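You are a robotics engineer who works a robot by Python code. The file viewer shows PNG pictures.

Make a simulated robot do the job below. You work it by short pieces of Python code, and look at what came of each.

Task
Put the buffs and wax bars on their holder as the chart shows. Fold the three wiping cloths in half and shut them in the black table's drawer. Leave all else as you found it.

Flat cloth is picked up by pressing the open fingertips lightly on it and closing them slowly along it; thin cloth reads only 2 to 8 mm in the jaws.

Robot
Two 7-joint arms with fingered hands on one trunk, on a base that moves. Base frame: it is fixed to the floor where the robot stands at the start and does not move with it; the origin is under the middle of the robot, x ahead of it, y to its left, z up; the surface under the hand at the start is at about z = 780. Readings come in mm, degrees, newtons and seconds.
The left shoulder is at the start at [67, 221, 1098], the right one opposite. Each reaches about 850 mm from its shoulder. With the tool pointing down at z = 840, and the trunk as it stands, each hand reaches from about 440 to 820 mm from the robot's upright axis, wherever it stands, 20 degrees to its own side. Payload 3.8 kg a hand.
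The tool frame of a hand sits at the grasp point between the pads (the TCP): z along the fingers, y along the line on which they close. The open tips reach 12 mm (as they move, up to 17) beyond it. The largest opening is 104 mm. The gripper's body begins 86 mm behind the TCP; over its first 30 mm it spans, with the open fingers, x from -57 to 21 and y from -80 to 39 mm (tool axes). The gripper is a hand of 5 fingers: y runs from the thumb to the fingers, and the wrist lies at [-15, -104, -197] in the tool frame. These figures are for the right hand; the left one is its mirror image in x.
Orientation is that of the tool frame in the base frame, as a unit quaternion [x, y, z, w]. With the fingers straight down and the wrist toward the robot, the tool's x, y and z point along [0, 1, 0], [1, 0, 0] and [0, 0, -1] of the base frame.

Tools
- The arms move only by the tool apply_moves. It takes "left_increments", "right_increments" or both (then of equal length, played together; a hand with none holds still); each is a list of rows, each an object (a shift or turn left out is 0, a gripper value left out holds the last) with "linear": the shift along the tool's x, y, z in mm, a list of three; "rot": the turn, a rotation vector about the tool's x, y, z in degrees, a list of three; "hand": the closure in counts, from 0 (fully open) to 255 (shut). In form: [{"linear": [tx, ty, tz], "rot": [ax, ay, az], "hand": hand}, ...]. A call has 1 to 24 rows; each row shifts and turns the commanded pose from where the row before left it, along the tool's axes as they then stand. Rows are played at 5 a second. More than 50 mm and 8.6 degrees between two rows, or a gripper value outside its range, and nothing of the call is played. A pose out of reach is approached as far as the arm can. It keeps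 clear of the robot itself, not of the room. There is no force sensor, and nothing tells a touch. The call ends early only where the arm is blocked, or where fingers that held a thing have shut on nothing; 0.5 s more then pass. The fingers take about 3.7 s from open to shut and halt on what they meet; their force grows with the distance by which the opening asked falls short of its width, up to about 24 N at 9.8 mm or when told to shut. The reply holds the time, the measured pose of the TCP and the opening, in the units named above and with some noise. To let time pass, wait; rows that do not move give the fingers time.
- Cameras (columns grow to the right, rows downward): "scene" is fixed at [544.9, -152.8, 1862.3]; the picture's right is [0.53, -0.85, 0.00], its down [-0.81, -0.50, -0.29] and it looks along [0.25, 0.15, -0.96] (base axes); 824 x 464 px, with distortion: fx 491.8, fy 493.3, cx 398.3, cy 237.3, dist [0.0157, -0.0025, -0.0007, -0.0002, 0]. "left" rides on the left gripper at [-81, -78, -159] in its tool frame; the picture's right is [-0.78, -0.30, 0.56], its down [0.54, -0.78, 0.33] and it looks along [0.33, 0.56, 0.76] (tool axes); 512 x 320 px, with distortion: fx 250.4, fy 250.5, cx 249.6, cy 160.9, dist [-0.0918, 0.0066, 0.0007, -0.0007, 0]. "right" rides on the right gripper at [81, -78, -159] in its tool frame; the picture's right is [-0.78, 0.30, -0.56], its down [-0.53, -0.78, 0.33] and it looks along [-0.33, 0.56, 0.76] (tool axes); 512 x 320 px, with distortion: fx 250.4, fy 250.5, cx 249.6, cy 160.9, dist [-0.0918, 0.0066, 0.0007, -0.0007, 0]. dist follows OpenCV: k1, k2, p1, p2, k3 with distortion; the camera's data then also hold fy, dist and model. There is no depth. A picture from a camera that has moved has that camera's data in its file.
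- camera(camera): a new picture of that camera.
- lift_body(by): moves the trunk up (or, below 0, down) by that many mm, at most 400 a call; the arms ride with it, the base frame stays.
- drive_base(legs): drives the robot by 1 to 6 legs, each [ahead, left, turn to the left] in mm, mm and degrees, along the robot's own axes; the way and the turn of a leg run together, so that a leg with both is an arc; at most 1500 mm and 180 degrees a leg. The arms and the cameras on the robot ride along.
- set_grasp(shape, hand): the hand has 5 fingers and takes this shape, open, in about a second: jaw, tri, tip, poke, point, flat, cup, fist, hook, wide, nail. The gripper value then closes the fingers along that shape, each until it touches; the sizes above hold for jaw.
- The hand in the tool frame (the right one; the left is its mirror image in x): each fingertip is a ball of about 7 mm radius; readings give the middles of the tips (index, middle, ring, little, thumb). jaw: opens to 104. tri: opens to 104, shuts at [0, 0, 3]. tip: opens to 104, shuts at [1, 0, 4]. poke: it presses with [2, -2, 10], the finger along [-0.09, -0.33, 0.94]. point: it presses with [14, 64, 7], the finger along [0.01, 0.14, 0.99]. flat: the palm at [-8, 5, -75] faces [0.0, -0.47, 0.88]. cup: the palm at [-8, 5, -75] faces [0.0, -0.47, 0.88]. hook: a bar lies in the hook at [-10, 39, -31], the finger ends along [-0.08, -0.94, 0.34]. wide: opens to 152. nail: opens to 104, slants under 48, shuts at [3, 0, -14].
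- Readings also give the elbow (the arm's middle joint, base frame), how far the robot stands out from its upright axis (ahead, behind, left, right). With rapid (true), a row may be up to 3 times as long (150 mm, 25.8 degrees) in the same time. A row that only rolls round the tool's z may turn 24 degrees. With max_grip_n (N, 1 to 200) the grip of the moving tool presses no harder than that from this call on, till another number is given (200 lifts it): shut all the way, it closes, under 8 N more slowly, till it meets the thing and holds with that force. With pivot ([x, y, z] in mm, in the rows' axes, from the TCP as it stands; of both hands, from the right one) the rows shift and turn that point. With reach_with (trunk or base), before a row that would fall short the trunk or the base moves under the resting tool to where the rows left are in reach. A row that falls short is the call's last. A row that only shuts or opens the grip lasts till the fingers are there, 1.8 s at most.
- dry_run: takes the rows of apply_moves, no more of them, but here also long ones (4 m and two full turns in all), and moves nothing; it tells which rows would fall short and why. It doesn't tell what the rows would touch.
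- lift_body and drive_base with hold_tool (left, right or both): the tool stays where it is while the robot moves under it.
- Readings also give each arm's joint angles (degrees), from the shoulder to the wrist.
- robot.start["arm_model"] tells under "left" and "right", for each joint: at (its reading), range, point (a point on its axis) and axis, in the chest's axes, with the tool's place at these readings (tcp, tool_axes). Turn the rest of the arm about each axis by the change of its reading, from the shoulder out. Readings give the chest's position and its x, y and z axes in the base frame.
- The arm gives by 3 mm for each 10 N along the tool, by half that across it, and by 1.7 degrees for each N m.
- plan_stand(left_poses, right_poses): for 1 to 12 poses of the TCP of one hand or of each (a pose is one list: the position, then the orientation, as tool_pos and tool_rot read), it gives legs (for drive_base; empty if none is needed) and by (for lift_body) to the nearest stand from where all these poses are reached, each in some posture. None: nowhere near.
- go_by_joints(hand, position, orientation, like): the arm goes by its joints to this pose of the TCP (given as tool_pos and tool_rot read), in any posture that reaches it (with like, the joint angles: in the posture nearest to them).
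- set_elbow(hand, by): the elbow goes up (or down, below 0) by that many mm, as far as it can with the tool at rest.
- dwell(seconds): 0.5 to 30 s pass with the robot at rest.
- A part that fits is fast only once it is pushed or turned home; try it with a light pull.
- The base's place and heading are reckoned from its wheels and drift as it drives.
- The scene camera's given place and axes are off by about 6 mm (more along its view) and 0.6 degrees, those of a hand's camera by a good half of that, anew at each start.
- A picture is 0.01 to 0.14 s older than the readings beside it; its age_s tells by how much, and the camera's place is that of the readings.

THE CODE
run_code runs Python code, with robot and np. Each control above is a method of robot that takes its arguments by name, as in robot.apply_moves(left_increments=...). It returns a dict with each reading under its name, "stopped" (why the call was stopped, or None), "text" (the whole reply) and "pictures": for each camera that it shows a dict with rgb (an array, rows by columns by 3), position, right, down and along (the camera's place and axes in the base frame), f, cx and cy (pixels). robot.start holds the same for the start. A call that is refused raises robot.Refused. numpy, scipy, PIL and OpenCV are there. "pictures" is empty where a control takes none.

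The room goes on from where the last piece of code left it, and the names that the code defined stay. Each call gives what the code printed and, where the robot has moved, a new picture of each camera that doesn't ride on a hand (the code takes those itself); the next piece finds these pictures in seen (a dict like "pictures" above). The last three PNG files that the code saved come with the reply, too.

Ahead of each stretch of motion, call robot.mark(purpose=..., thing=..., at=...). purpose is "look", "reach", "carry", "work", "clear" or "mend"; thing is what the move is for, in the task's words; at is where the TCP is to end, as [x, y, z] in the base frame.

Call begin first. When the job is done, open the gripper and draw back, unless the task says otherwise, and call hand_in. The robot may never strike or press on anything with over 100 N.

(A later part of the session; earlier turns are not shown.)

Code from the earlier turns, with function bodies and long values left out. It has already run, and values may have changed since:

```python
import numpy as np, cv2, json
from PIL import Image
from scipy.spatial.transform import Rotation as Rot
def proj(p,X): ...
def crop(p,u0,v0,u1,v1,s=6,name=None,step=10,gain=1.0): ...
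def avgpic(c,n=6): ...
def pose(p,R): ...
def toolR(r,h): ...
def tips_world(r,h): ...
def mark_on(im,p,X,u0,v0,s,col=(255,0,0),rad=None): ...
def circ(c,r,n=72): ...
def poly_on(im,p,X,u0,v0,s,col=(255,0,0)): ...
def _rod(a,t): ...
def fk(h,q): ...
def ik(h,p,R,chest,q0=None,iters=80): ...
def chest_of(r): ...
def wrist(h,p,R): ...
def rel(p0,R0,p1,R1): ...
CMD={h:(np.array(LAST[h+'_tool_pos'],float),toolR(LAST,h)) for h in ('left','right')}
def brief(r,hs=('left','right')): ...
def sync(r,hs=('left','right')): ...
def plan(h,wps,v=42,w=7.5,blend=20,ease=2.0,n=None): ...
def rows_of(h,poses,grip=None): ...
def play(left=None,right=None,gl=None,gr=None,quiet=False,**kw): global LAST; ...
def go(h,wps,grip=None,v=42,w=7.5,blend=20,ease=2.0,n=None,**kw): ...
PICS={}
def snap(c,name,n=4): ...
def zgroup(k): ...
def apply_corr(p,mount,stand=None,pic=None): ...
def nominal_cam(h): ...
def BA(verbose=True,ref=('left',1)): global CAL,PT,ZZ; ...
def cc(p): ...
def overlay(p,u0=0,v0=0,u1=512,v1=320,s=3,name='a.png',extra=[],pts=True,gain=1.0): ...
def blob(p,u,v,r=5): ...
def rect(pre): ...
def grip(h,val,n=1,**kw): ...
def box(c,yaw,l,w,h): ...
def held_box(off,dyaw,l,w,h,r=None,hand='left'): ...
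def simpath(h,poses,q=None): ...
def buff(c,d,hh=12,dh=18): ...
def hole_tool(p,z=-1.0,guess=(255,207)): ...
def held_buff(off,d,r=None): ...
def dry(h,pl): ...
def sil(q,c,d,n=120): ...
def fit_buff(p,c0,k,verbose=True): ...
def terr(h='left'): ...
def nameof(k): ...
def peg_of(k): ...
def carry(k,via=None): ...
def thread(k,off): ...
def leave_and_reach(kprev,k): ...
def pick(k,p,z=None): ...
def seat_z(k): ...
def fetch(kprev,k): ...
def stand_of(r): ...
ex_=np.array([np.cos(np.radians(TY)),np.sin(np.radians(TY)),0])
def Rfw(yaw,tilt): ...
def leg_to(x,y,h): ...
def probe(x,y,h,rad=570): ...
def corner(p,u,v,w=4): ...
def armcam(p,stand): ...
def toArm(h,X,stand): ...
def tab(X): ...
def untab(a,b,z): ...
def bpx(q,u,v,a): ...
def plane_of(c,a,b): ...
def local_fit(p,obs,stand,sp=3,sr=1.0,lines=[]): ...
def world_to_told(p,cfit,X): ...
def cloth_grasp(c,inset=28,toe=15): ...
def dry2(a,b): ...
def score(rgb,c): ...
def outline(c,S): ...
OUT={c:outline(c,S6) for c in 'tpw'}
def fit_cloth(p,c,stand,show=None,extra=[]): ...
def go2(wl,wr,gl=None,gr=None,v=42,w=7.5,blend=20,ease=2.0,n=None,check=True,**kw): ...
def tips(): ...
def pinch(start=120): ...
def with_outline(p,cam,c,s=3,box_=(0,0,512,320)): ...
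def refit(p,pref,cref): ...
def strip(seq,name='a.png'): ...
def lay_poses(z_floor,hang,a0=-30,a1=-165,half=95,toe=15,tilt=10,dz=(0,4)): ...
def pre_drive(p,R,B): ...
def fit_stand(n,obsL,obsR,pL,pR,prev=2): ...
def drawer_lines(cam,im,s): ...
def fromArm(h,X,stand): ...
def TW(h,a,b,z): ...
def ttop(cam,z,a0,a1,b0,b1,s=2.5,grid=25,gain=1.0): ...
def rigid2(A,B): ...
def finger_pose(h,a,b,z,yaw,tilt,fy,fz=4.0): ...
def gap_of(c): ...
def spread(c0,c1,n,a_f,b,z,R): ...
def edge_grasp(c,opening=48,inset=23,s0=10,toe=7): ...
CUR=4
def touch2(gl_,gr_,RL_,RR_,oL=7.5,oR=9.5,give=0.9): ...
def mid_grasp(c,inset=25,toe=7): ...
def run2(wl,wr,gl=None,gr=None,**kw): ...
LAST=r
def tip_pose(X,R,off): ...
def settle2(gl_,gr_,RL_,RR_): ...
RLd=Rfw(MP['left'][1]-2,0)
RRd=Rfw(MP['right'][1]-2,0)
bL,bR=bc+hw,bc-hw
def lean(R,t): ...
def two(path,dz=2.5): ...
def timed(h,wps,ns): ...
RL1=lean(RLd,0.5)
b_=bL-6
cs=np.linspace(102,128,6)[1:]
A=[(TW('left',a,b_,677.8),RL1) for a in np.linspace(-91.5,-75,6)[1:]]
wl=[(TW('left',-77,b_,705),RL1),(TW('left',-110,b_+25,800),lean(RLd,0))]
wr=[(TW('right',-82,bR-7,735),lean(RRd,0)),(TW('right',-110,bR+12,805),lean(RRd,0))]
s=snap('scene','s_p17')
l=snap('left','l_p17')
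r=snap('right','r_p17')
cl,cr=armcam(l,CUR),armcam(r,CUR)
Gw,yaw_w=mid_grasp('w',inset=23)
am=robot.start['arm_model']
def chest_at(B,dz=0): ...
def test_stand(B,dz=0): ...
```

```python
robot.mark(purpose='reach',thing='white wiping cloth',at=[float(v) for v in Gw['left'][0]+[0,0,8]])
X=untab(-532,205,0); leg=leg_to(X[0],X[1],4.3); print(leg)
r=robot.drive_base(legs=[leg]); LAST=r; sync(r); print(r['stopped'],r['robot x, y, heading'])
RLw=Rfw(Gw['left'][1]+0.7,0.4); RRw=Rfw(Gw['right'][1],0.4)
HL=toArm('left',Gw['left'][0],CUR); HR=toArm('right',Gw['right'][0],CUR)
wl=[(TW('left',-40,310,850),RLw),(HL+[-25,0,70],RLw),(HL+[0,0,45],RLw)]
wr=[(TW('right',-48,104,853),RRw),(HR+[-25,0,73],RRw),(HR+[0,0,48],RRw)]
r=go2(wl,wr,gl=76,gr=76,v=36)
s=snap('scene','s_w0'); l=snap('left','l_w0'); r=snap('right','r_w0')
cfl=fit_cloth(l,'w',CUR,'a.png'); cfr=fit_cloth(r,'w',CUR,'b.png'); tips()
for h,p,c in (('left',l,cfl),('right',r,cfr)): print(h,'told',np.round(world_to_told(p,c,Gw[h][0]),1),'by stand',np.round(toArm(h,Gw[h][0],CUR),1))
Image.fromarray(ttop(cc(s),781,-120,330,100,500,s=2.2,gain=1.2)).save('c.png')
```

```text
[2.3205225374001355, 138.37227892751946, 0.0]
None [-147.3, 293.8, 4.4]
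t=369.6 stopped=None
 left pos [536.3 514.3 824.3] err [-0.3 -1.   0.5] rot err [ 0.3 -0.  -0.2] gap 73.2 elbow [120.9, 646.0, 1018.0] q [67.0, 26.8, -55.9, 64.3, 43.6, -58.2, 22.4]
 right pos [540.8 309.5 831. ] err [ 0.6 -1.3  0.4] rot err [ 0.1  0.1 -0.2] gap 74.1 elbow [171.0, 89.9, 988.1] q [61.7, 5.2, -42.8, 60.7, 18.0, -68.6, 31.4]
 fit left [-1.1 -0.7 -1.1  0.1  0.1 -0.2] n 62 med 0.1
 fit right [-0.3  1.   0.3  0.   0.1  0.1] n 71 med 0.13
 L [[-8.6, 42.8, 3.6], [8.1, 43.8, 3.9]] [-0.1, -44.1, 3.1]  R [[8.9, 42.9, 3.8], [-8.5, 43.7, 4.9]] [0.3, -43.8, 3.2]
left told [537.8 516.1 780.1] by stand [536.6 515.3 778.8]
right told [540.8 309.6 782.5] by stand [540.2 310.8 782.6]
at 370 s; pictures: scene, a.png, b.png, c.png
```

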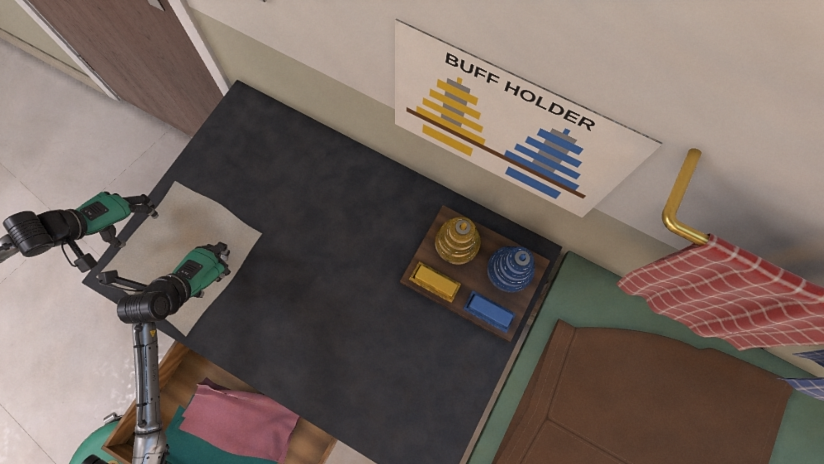

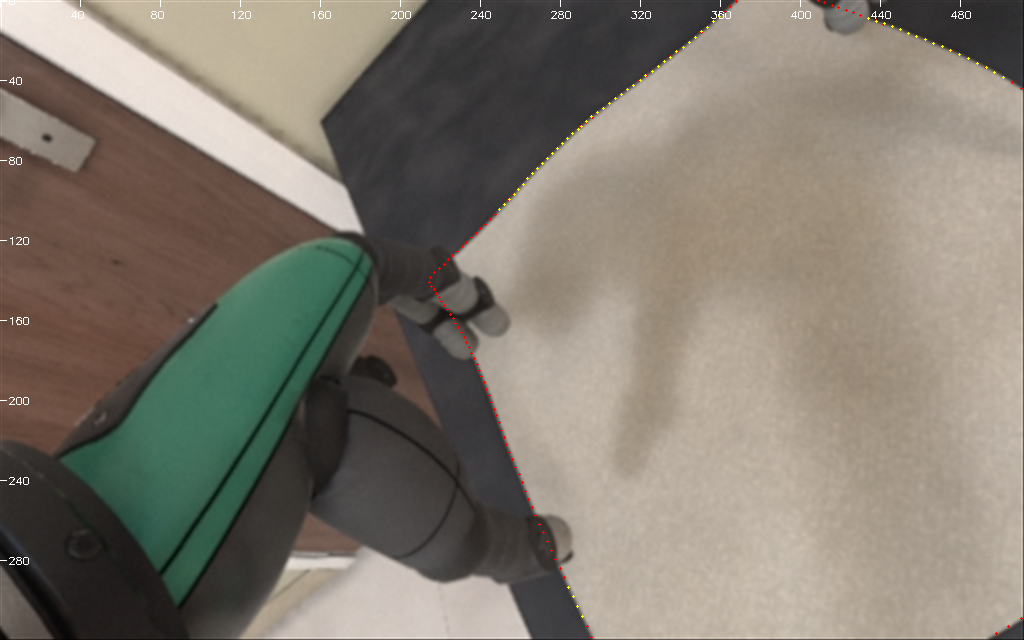

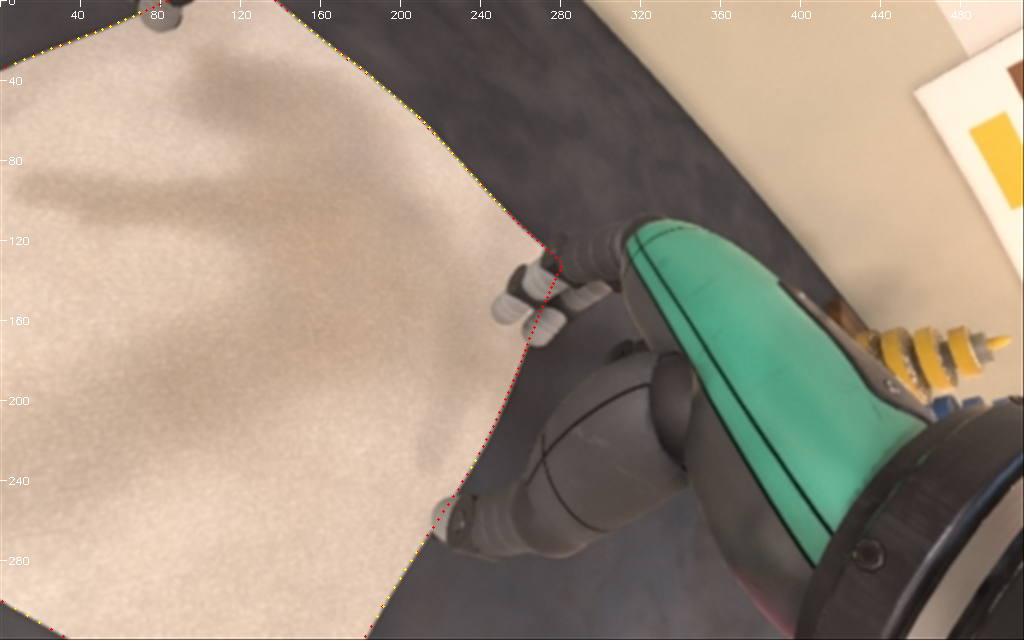

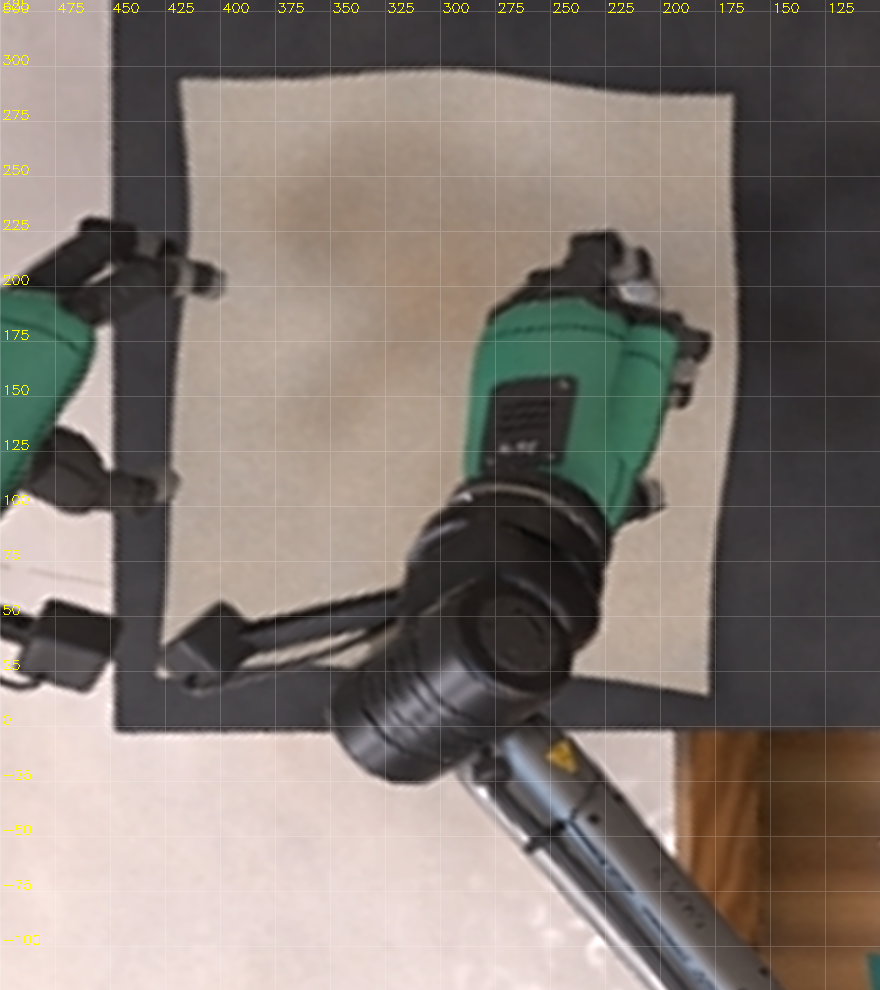

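```python
GL=np.array([537.8,516.1,0]); GR=np.array([540.8,311.6,0])
RLw=Rfw(Gw['left'][1]+0.7,0.7); RRw=Rfw(Gw['right'][1],0.9)
def zz(G,z): return G+[0,0,z]
go2([(zz(GL,791),RLw)],[(zz(GR,796),RRw)],gl=76,gr=76,v=12,ease=2,quiet=True)
eL,eR=terr('left'),terr('right'); print('base',eL.round(2),eR.round(2))
GL2=GL-[eL[0],eL[1],0]*np.array(0.6); GR2=GR-[eR[0],eR[1],0]*np.array(0.6)
zL,zR=787-eL[2]-1.8,792-eR[2]-1.8
r=play(left=[(zz(GL2,(zL+791)/2),RLw),(zz(GL2,zL),RLw)],right=[(zz(GR2,(zR+796)/2),RRw),(zz(GR2,zR),RRw)],gl=76,gr=76); tips()
print('give',round(terr('left')[2]-eL[2],2),round(terr('right')[2]-eR[2],2))
```

```text
base [0.  0.  0.6] [ 0.8 -1.5  0.4]
t=372.3 stopped=None
 left pos [537.3 515.5 787.6] err [-0.5 -0.6  3. ] rot err [ 0.3  0.3 -0.2] gap 73.1 elbow [120.0, 636.0, 1007.0] q [64.8, 24.8, -56.3, 59.5, 42.5, -53.5, 21.1]
 right pos [540.7 311.1 792.4] err [ 0.4 -1.4  2.6] rot err [ 0.4  0.3 -0.1] gap 74.1 elbow [165.3, 95.9, 978.9] q [59.6, 4.0, -43.6, 56.4, 16.3, -62.8, 32.1]
 L [[-8.6, 42.8, 3.6], [8.1, 43.8, 3.9]] [-0.1, -44.1, 3.1]  R [[8.9, 42.9, 3.8], [-8.5, 43.7, 4.9]] [-0.3, -44.1, 2.9]
give 2.4 2.2
at 372 s; pictures: scene
```

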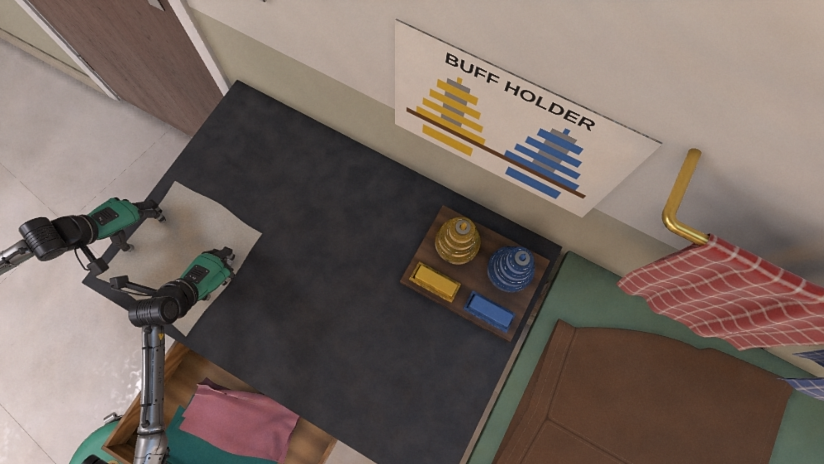

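```python
robot.mark(purpose='work',thing='white wiping cloth',at=[float(v) for v in zz(GL,787)])
cs=[84,92,100,108,116,122]
r=play(left=[CMD['left']]*6,right=[CMD['right']]*6,gl=cs,gr=cs); tips()
def look(n,z=781,a0=-20,a1=330,b0=130,b1=470):
    s=snap('scene','s_'+n); l=snap('left','l_'+n); r=snap('right','r_'+n)
    Image.fromarray(ttop(cc(s),z,a0,a1,b0,b1,s=2.6,gain=1.2)).save('a.png')
    crop(l,140,0,512,320,3,'b.png',step=40); crop(r,0,0,372,320,3,'c.png',step=40)
look('w1')
```

```text
STOPPED clock: 373.9
left_tool_pos: [536.6, 515.4, 788.0]
left_tool_rot: [0.736, 0.677, 0.002, -0.001]
left_finger_gap: 55.9
left_shape: tri
left_fingertips: [[-8.8, 33.8, 4.9], [9.6, 34.8, 4.2], [24.7, -6.8, -59.3], [36.3, -8.3, -65.3], [-0.5, -36.4, 2.9]]
left_joint angles: [64.9, 24.8, -56.2, 59.8, 42.5, -54.0, 21.2]
left_elbow: [120.0, 636.9, 1006.9]
right_tool_pos: [541.0, 311.2, 792.5]
right_tool_rot: [0.652, 0.758, 0.007, 0.001]
right_finger_gap: 67.8
right_shape: tri
right_fingertips: [[9.8, 40.1, 3.8], [-8.7, 39.8, 3.5], [-24.4, -7.2, -55.0], [-36.0, -7.7, -62.3], [1.3, -45.3, 1.9]]
right_joint angles: [59.6, 4.1, -43.5, 56.5, 16.3, -62.9, 32.0]
right_elbow: [165.3, 95.9, 978.9]
left joints allow a turn about the tool's z of: [40.0, -70.0]
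right joints allow a turn about the tool's z of: [50.0, -50.0]
trunk travel left (down, up): [-223.0, 233.0]
robot x, y, heading: [-147.2, 293.3, 4.4]
stands out: [770.0, 370.0, 400.0, 360.0]
chest position: [-132.8, 294.8, 1150.2]
chest axes: [[0.9868, 0.0762, -0.1432], [-0.077, 0.997, 0.0], [0.1428, 0.0111, 0.9897]]
stopped in row 2 (right hand): the held thing left the tool; the commanded pose is now the measured one
t=373.9 stopped=stopped in row 2 (right hand): the held thing left the tool; the commanded pose is now the measured one
 left pos [536.6 515.4 788. ] err [-1.2 -0.7  3.4] rot err [ 0.3  0.6 -0.2] gap 55.9 elbow [120.0, 636.9, 1006.9] q [64.9, 24.8, -56.2, 59.8, 42.5, -54.0, 21.2]
 right pos [541.  311.2 792.5] err [ 0.7 -1.3  2.7] rot err [ 0.4  0.3 -0.1] gap 67.8 elbow [165.3, 95.9, 978.9] q [59.6, 4.1, -43.5, 56.5, 16.3, -62.9, 32.0]
 L [[-8.8, 33.8, 4.9], [9.6, 34.8, 4.2]] [-0.5, -36.4, 2.9]  R [[9.8, 40.1, 3.8], [-8.7, 39.8, 3.5]] [1.3, -45.3, 1.9]
at 374 s; pictures: scene, a.png, b.png, c.png
```

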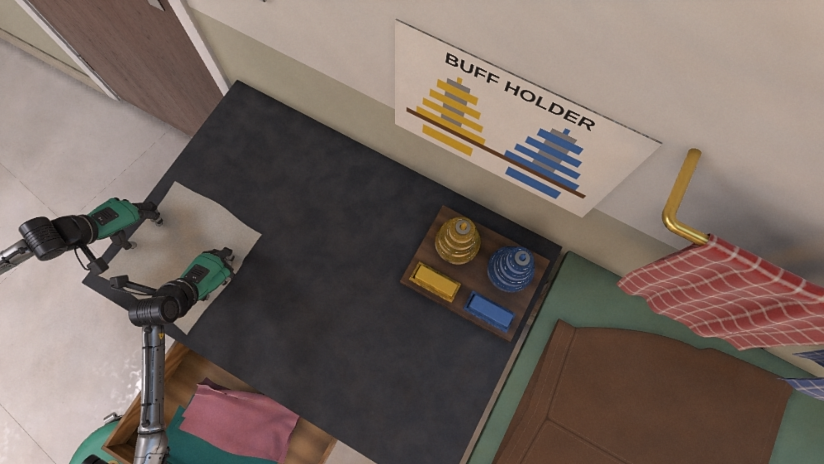

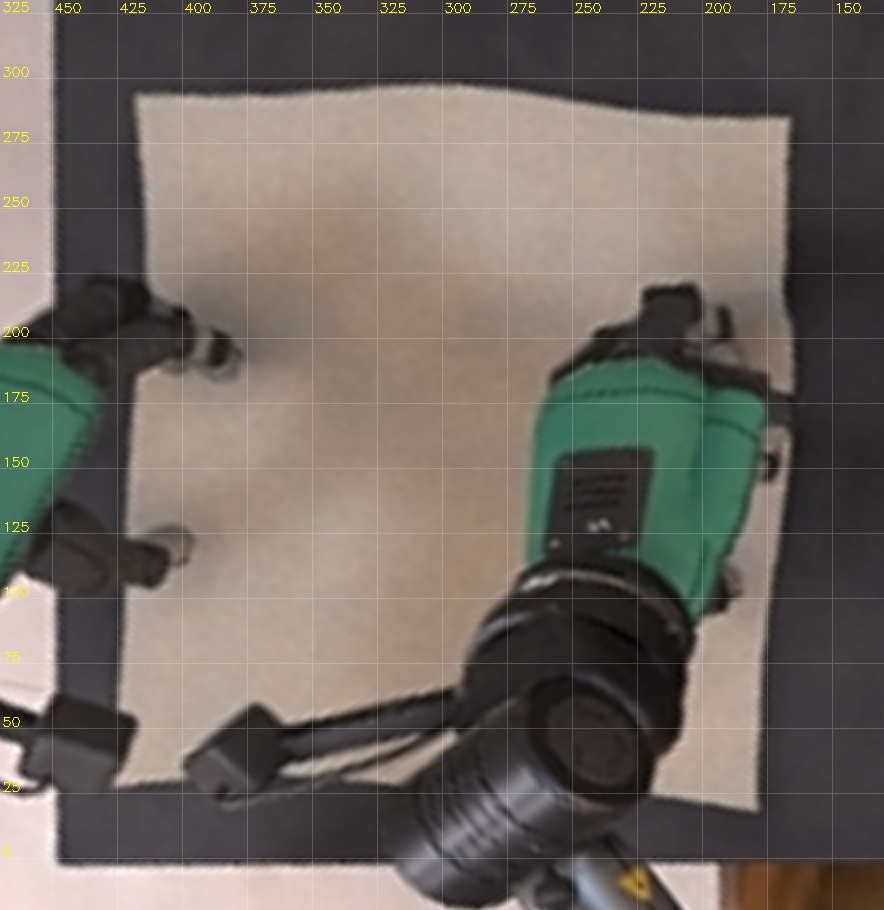

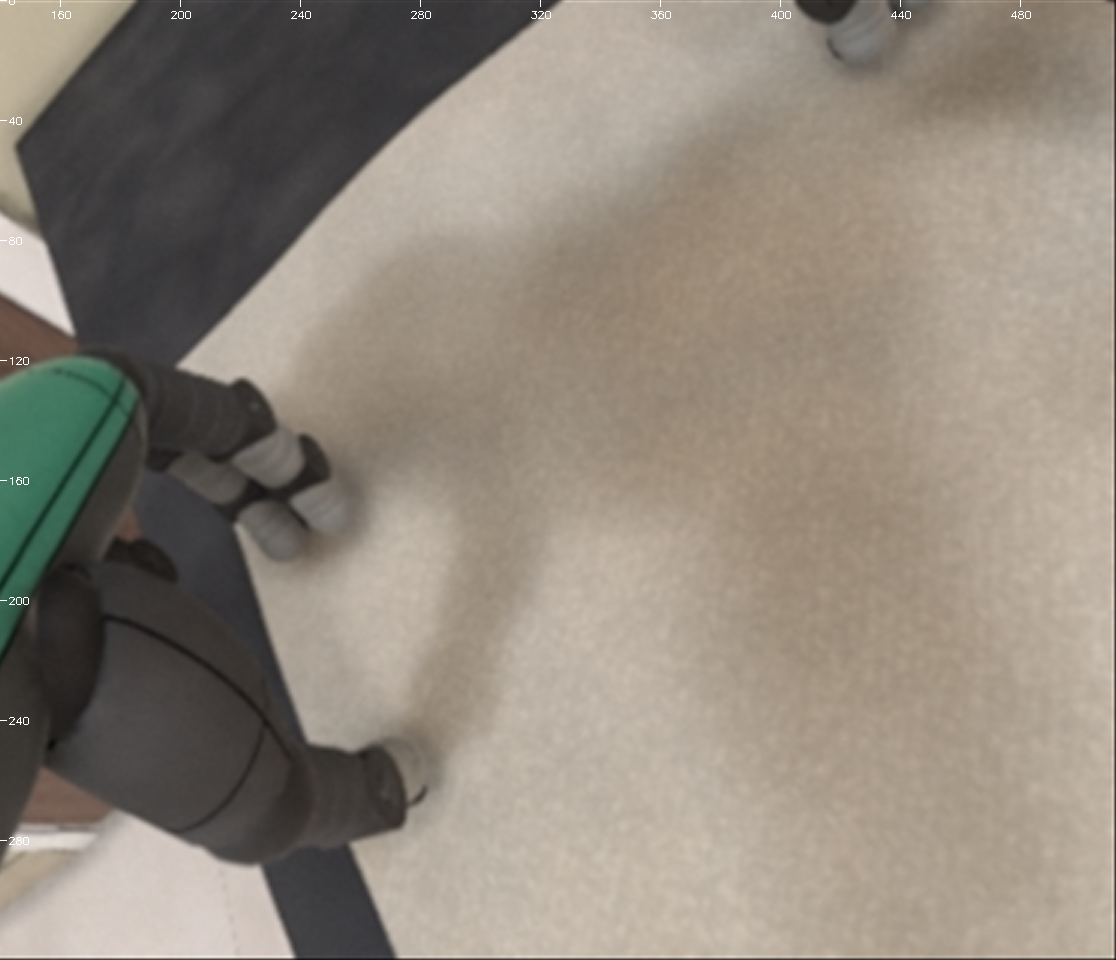

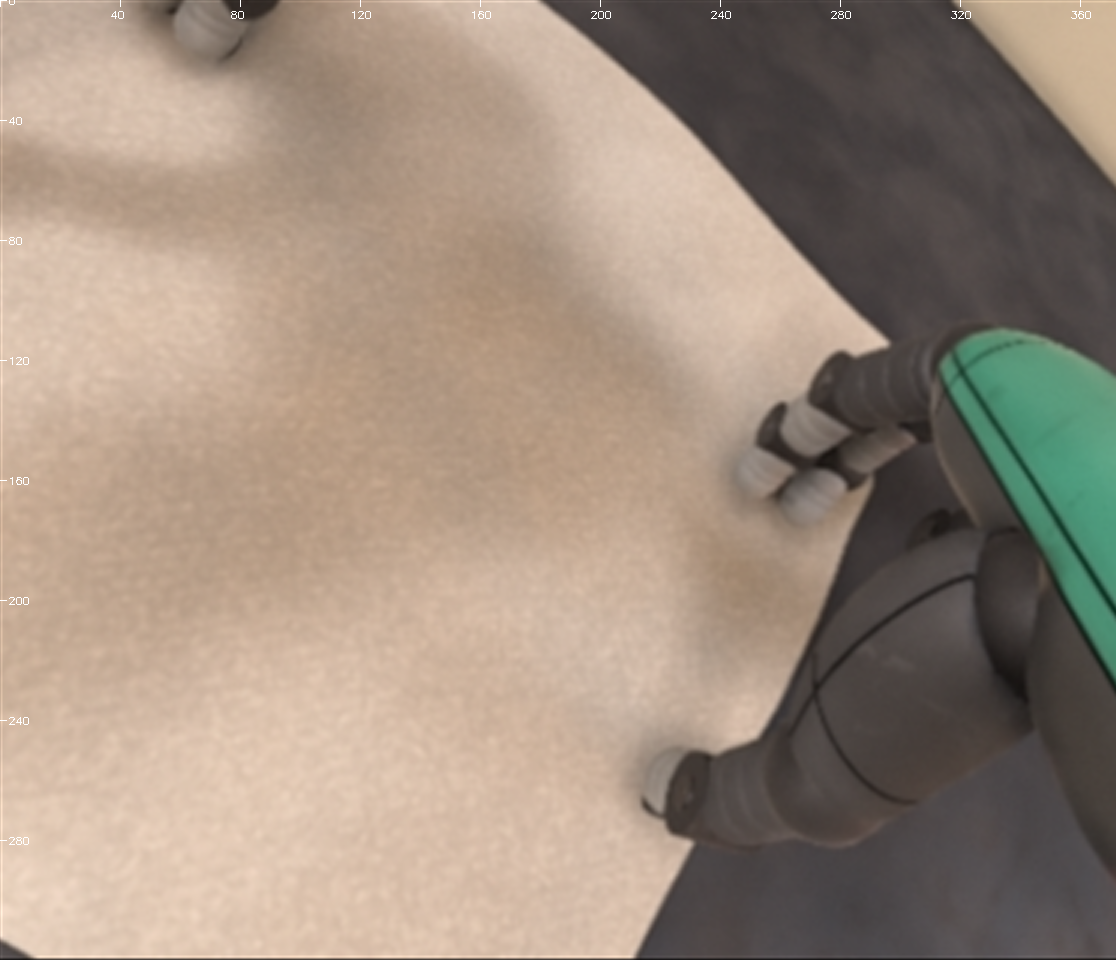

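```python
def outline_ov(p,pref,cref,box,s=6):
    cam=refit(p,pref,cref); im=crop(p,*box,s,step=20); X=OUT['w'][0]
    for (u,v),x in zip(proj(cam,X),X):
        cv2.circle(im,(int((u-box[0])*s),int((v-box[1])*s)),2,(255,0,0),-1)
    return im
a=outline_ov(PICS['l_w1'],PICS['l_w0'],cfl,(190,110,310,320),4); b=outline_ov(PICS['r_w1'],PICS['r_w0'],cfr,(190,110,310,320),4)
Image.fromarray(np.hstack([a,b])).save('a.png')
def edges_w(s):
    im=ttop(cc(s),781,-20,330,130,470,s=2,grid=1000).astype(float).mean(2); out=[]
    for b in (412,398,380,300,215,200,185):
        c=int((470-b)*2); col=im[:,c-2:c+3].mean(1); A=330-np.arange(len(col))/2
        i=np.where((col>110)&(A<310)&(A>5))[0]; out.append((b,A[i[0]],A[i[-1]]))
    return out
print(edges_w(PICS['s_p17'])); print(edges_w(PICS['s_w1']))
print(CMD['left'][0],CMD['right'][0])
```

```text
[(412, np.float64(293.5), np.float64(24.0)), (398, np.float64(294.0), np.float64(26.5)), (380, np.float64(293.5), np.float64(28.5)), (300, np.float64(298.0), np.float64(25.0)), (215, np.float64(287.5), np.float64(21.0)), (200, np.float64(286.5), np.float64(18.5)), (185, np.float64(286.5), np.float64(16.0))]
[(412, np.float64(293.0), np.float64(30.0)), (398, np.float64(293.0), np.float64(40.5)), (380, np.float64(292.5), np.float64(55.5)), (300, np.float64(296.5), np.float64(42.0)), (215, np.float64(285.5), np.float64(24.5)), (200, np.float64(284.5), np.float64(22.0)), (185, np.float64(283.5), np.float64(20.0))]
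[536.6 515.4 788. ] [541.  311.2 792.5]
at 374 s; pictures: a.png
```

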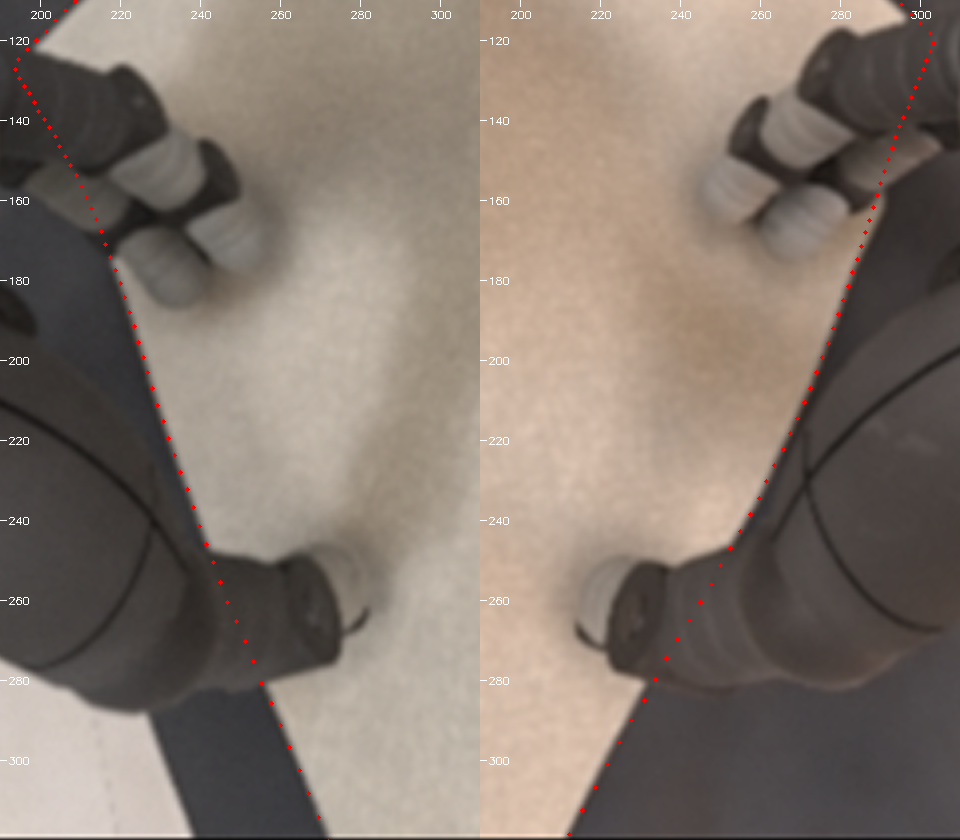

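```python
RLw=Rfw(Gw['left'][1]+0.7,0.1); RRw=Rfw(Gw['right'][1],0.3)
PL=(zz(GL2,784.3),RLw); PR=(zz(GR2,788.8),RRw)
r=play(left=[PL]*2,right=[PR]*2,gl=118,gr=92,quiet=True); print('dz',terr('left')[2],terr('right')[2],LAST['left_finger_gap'],LAST['right_finger_gap'])
r=play(left=[PL]*5,right=[PR]*5,gl=[118,118,122,128,134],gr=[100,108,116,122,128],quiet=True)
brief(LAST); tips(); look('w2'); print(edges_w(PICS['s_w2']))
```

```text
dz 3.300000000000068 3.6000000000000227 56.4 67.8
t=377.4 stopped=None
 left pos [538.5 515.8 787.4] err [ 0.7 -0.3  3.1] rot err [ 0.2 -0.3 -0.2] gap 37.2 elbow [120.9, 634.8, 1006.8] q [65.0, 24.4, -56.2, 58.7, 42.7, -53.3, 20.7]
 right pos [540.3 313.2 791.7] err [-0.   0.7  2.9] rot err [ 0.1 -0.  -0.2] gap 41.3 elbow [165.9, 99.0, 981.2] q [60.0, 3.4, -43.6, 55.4, 16.3, -62.9, 31.8]
 L [[-9.2, 24.6, 3.5], [9.2, 24.8, 3.0]] [0.2, -22.2, 1.4]  R [[9.4, 27.6, 4.2], [-8.7, 26.8, 2.2]] [-0.2, -25.1, 1.6]
[(412, np.float64(287.0), np.float64(35.0)), (398, np.float64(287.5), np.float64(42.0)), (380, np.float64(287.5), np.float64(57.5)), (300, np.float64(294.5), np.float64(44.5)), (215, np.float64(286.0), np.float64(40.5)), (200, np.float64(285.5), np.float64(38.5)), (185, np.float64(285.5), np.float64(37.5))]
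at 377 s; pictures: scene, a.png, b.png, c.png
```

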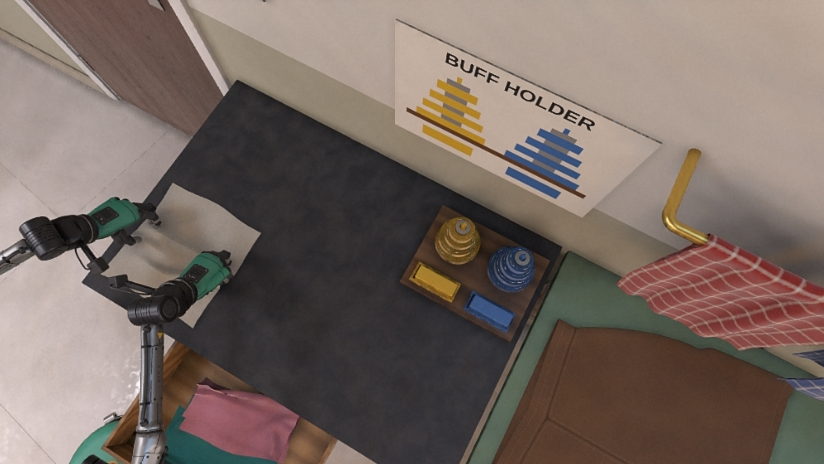

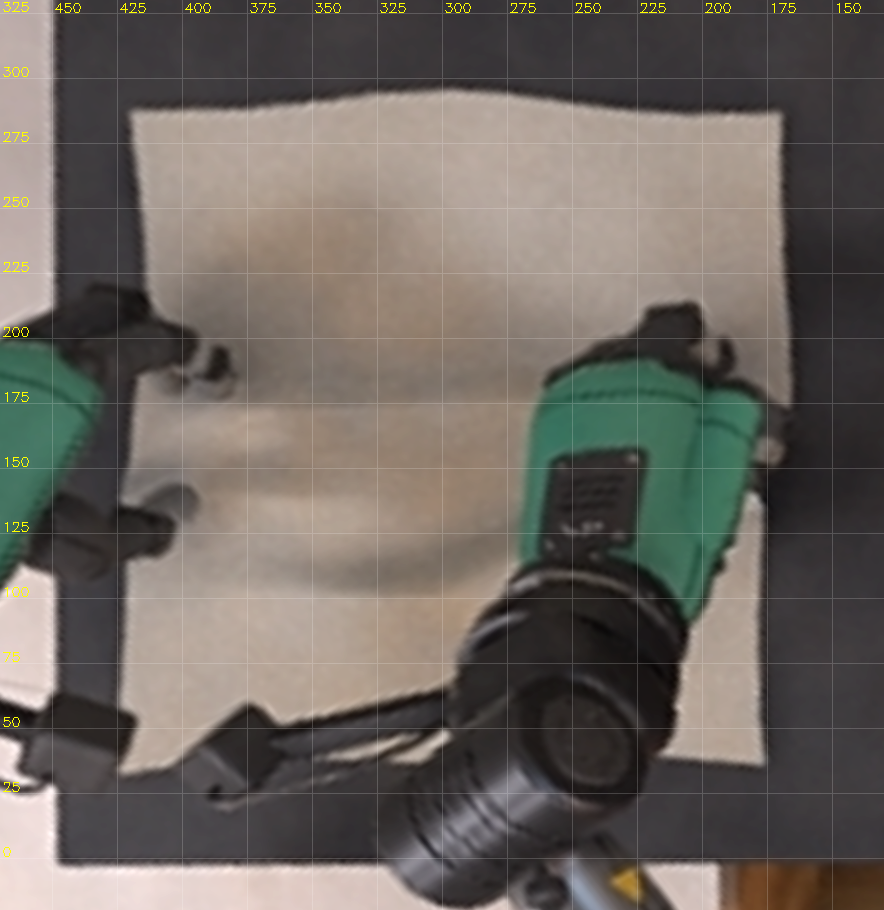

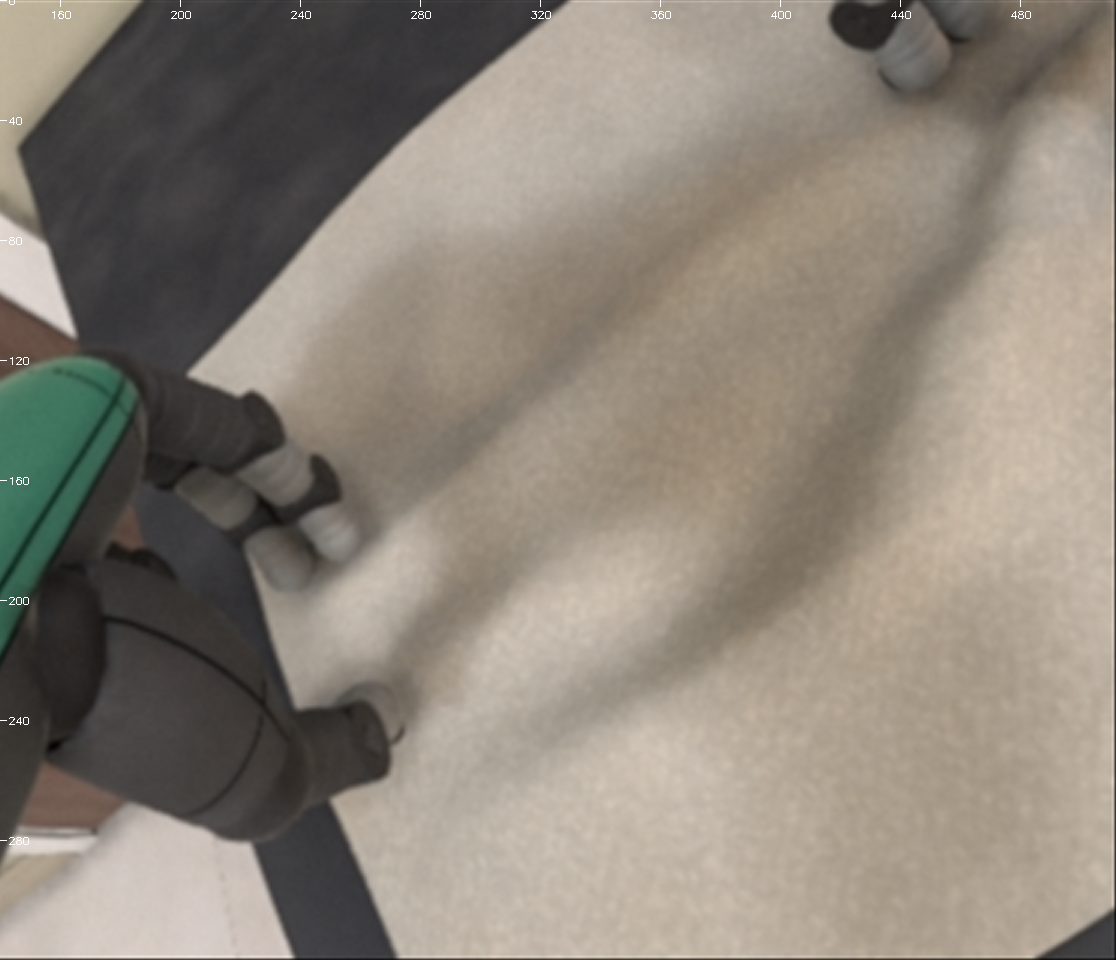

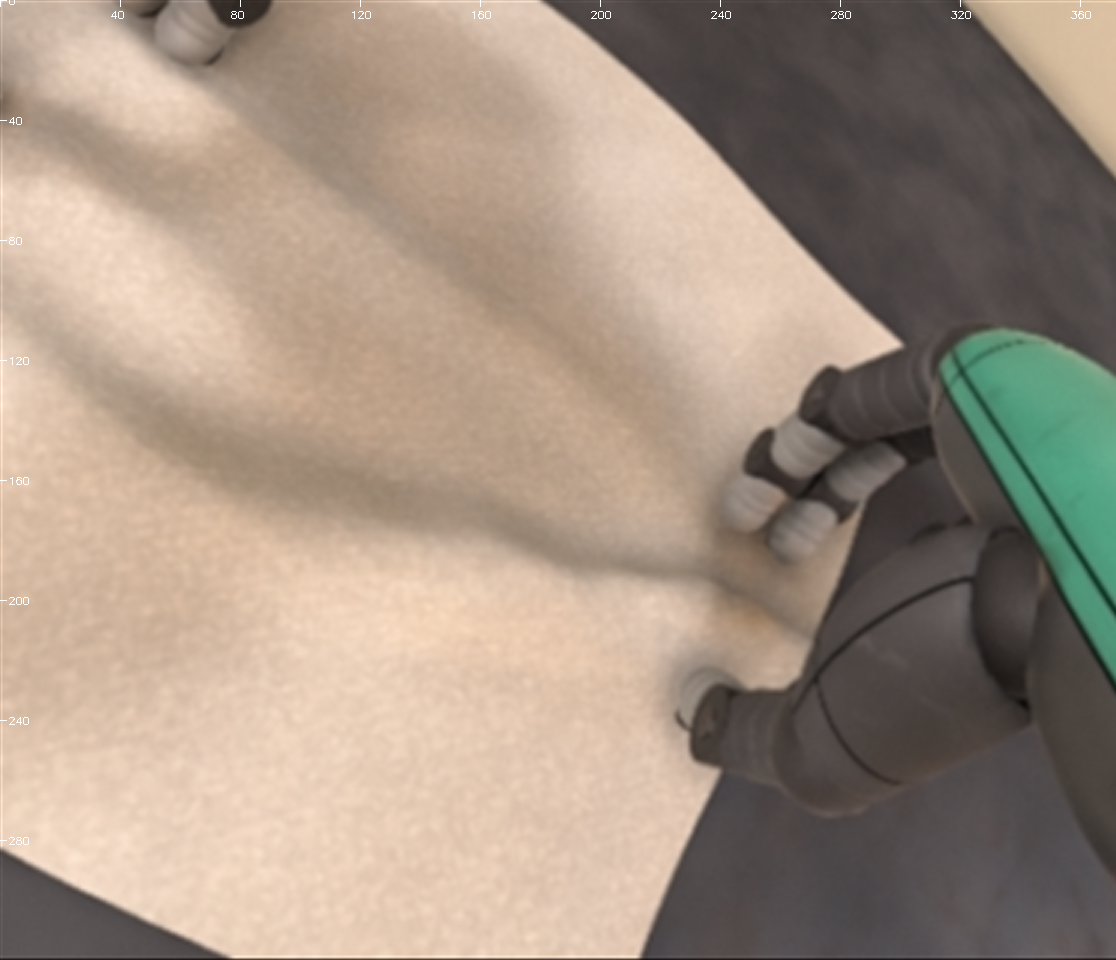

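```python
cl=refit(PICS['l_w2'],PICS['l_w0'],cfl); cr=refit(PICS['r_w2'],PICS['r_w0'],cfr)
def enh(im,lo=120,hi=235): return np.clip((im.astype(np.float32)-lo)/(hi-lo)*255,0,255).astype(np.uint8)
A=enh(ttop(cl,792,60,250,150,440,s=2.6),95,215); B=enh(ttop(cr,792,60,250,150,440,s=2.6),130,245)
Image.fromarray(np.hstack([A,B])).save('a.png')
a=outline_ov(PICS['l_w2'],PICS['l_w0'],cfl,(190,140,310,300),6); b=outline_ov(PICS['r_w2'],PICS['r_w0'],cfr,(190,140,310,300),6)
Image.fromarray(np.hstack([a,b])).save('b.png')
Image.fromarray(enh(ttop(cc(PICS['s_w2']),790,20,300,150,440,s=3.5),90,200)).save('c.png')
for h,c,p in (('left',cl,PICS['l_w2']),('right',cr,PICS['r_w2'])):
    P=np.array(LAST[h+'_tool_pos']); R=toolR(LAST,h); F=np.array(LAST[h+'_fingertips'])
    print(h,[np.round(tab(fromArm(h,P+R.apply(f),CUR))).tolist() for f in F[[0,1,4]]])
```

```text
left [[185.0, 385.0, 786.0], [188.0, 403.0, 786.0], [140.0, 400.0, 788.0]]
right [[179.0, 206.0, 786.0], [180.0, 187.0, 788.0], [127.0, 191.0, 788.0]]
at 377 s; pictures: a.png, b.png, c.png
```

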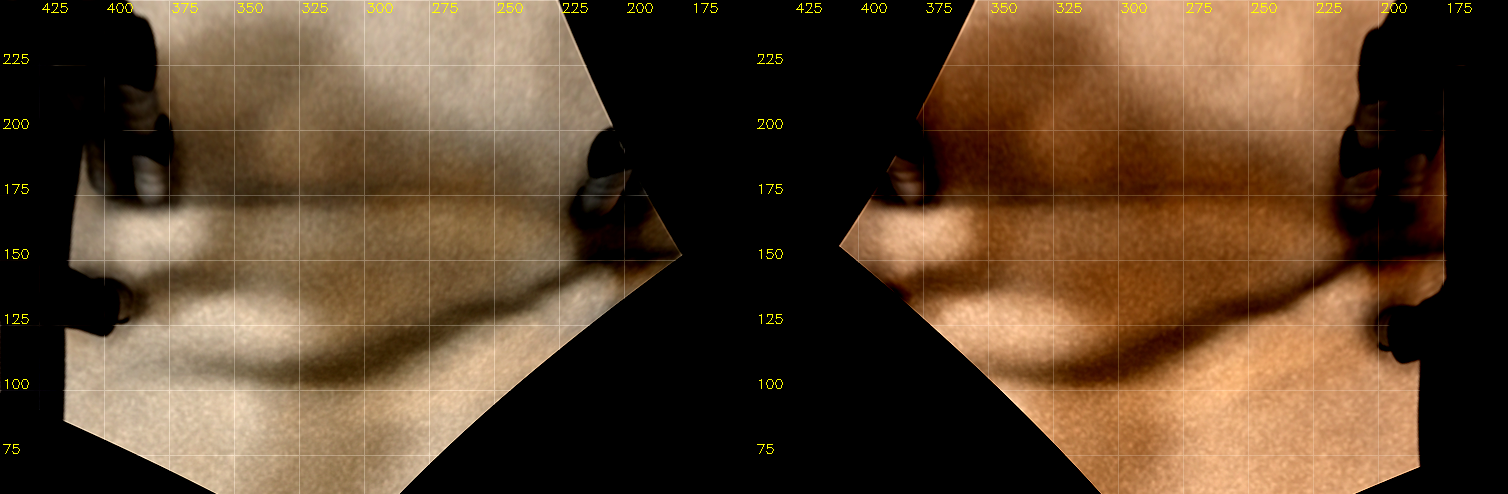

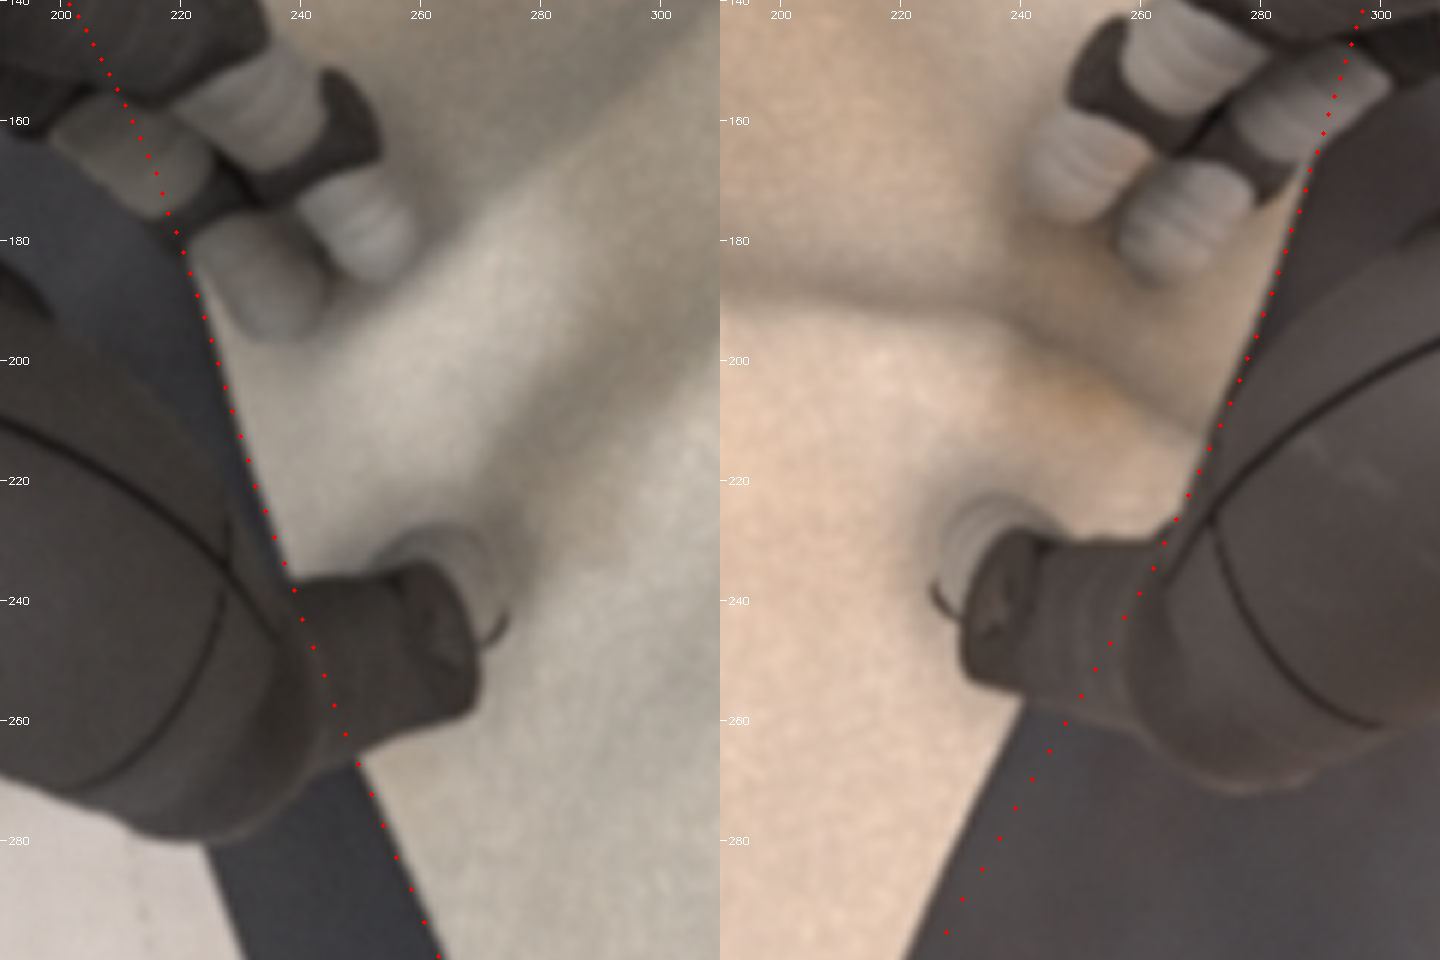

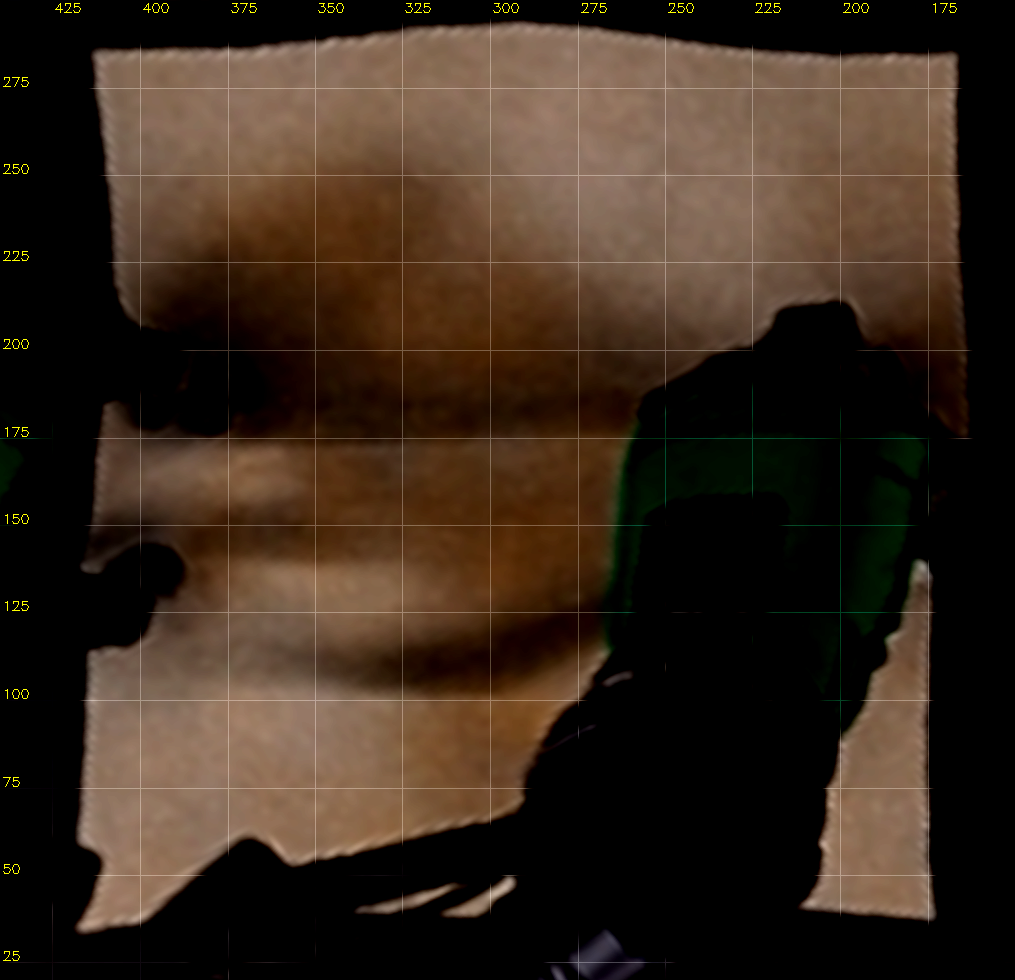

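```python
RRw2=Rfw(Gw['right'][1],-2.7)
fw=np.array(ex_)
n=9
A=[(zz(GL2,784.3+0.9*i/(n-1)),RLw) for i in range(n)]
B=[(zz(GR2,788.8+1.6-0.8*i/(n-1))-fw*2*i/(n-1),RRw2) for i in range(n)]
cl_=[165,174,184,194,204,214,224,238,255]; cr_=[154,166,178,190,202,214,224,238,255]
r=play(left=A,right=B,gl=cl_,gr=cr_,quiet=True)
if r['stopped'] or max(LAST['left_finger_gap'],LAST['right_finger_gap'])>3:
    r=play(left=[A[-1]],right=[B[-1]],gl=255,gr=255,quiet=True)
brief(LAST); tips(); look('w3'); print(edges_w(PICS['s_w3']))
```

```text
t=381.3 stopped=None
 left pos [539.1 518.2 787.9] err [1.3 2.1 2.7] rot err [ 0.1 -0.5  0.1] gap 0.0 elbow [120.8, 635.9, 1008.1] q [65.0, 24.6, -56.0, 58.8, 42.7, -53.3, 20.7]
 right pos [539.4 313.6 793.2] err [1.1 1.2 3.6] rot err [-0.  -0.2  0. ] gap 4.9 elbow [171.2, 105.9, 988.9] q [61.9, 2.1, -43.0, 52.1, 18.2, -64.6, 29.9]
 L [[-9.9, 6.2, 4.7], [8.7, -0.3, 3.9]] [-0.6, -0.2, 3.6]  R [[8.6, 11.4, 4.1], [-8.5, 6.8, 2.1]] [2.4, -0.3, -1.0]
[(412, np.float64(270.0), np.float64(45.5)), (398, np.float64(270.5), np.float64(56.0)), (380, np.float64(272.5), np.float64(69.0)), (300, np.float64(282.0), np.float64(21.5)), (215, np.float64(274.0), np.float64(45.0)), (200, np.float64(273.0), np.float64(44.0)), (185, np.float64(273.5), np.float64(43.0))]
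at 382 s; pictures: scene, a.png, b.png, c.png
```

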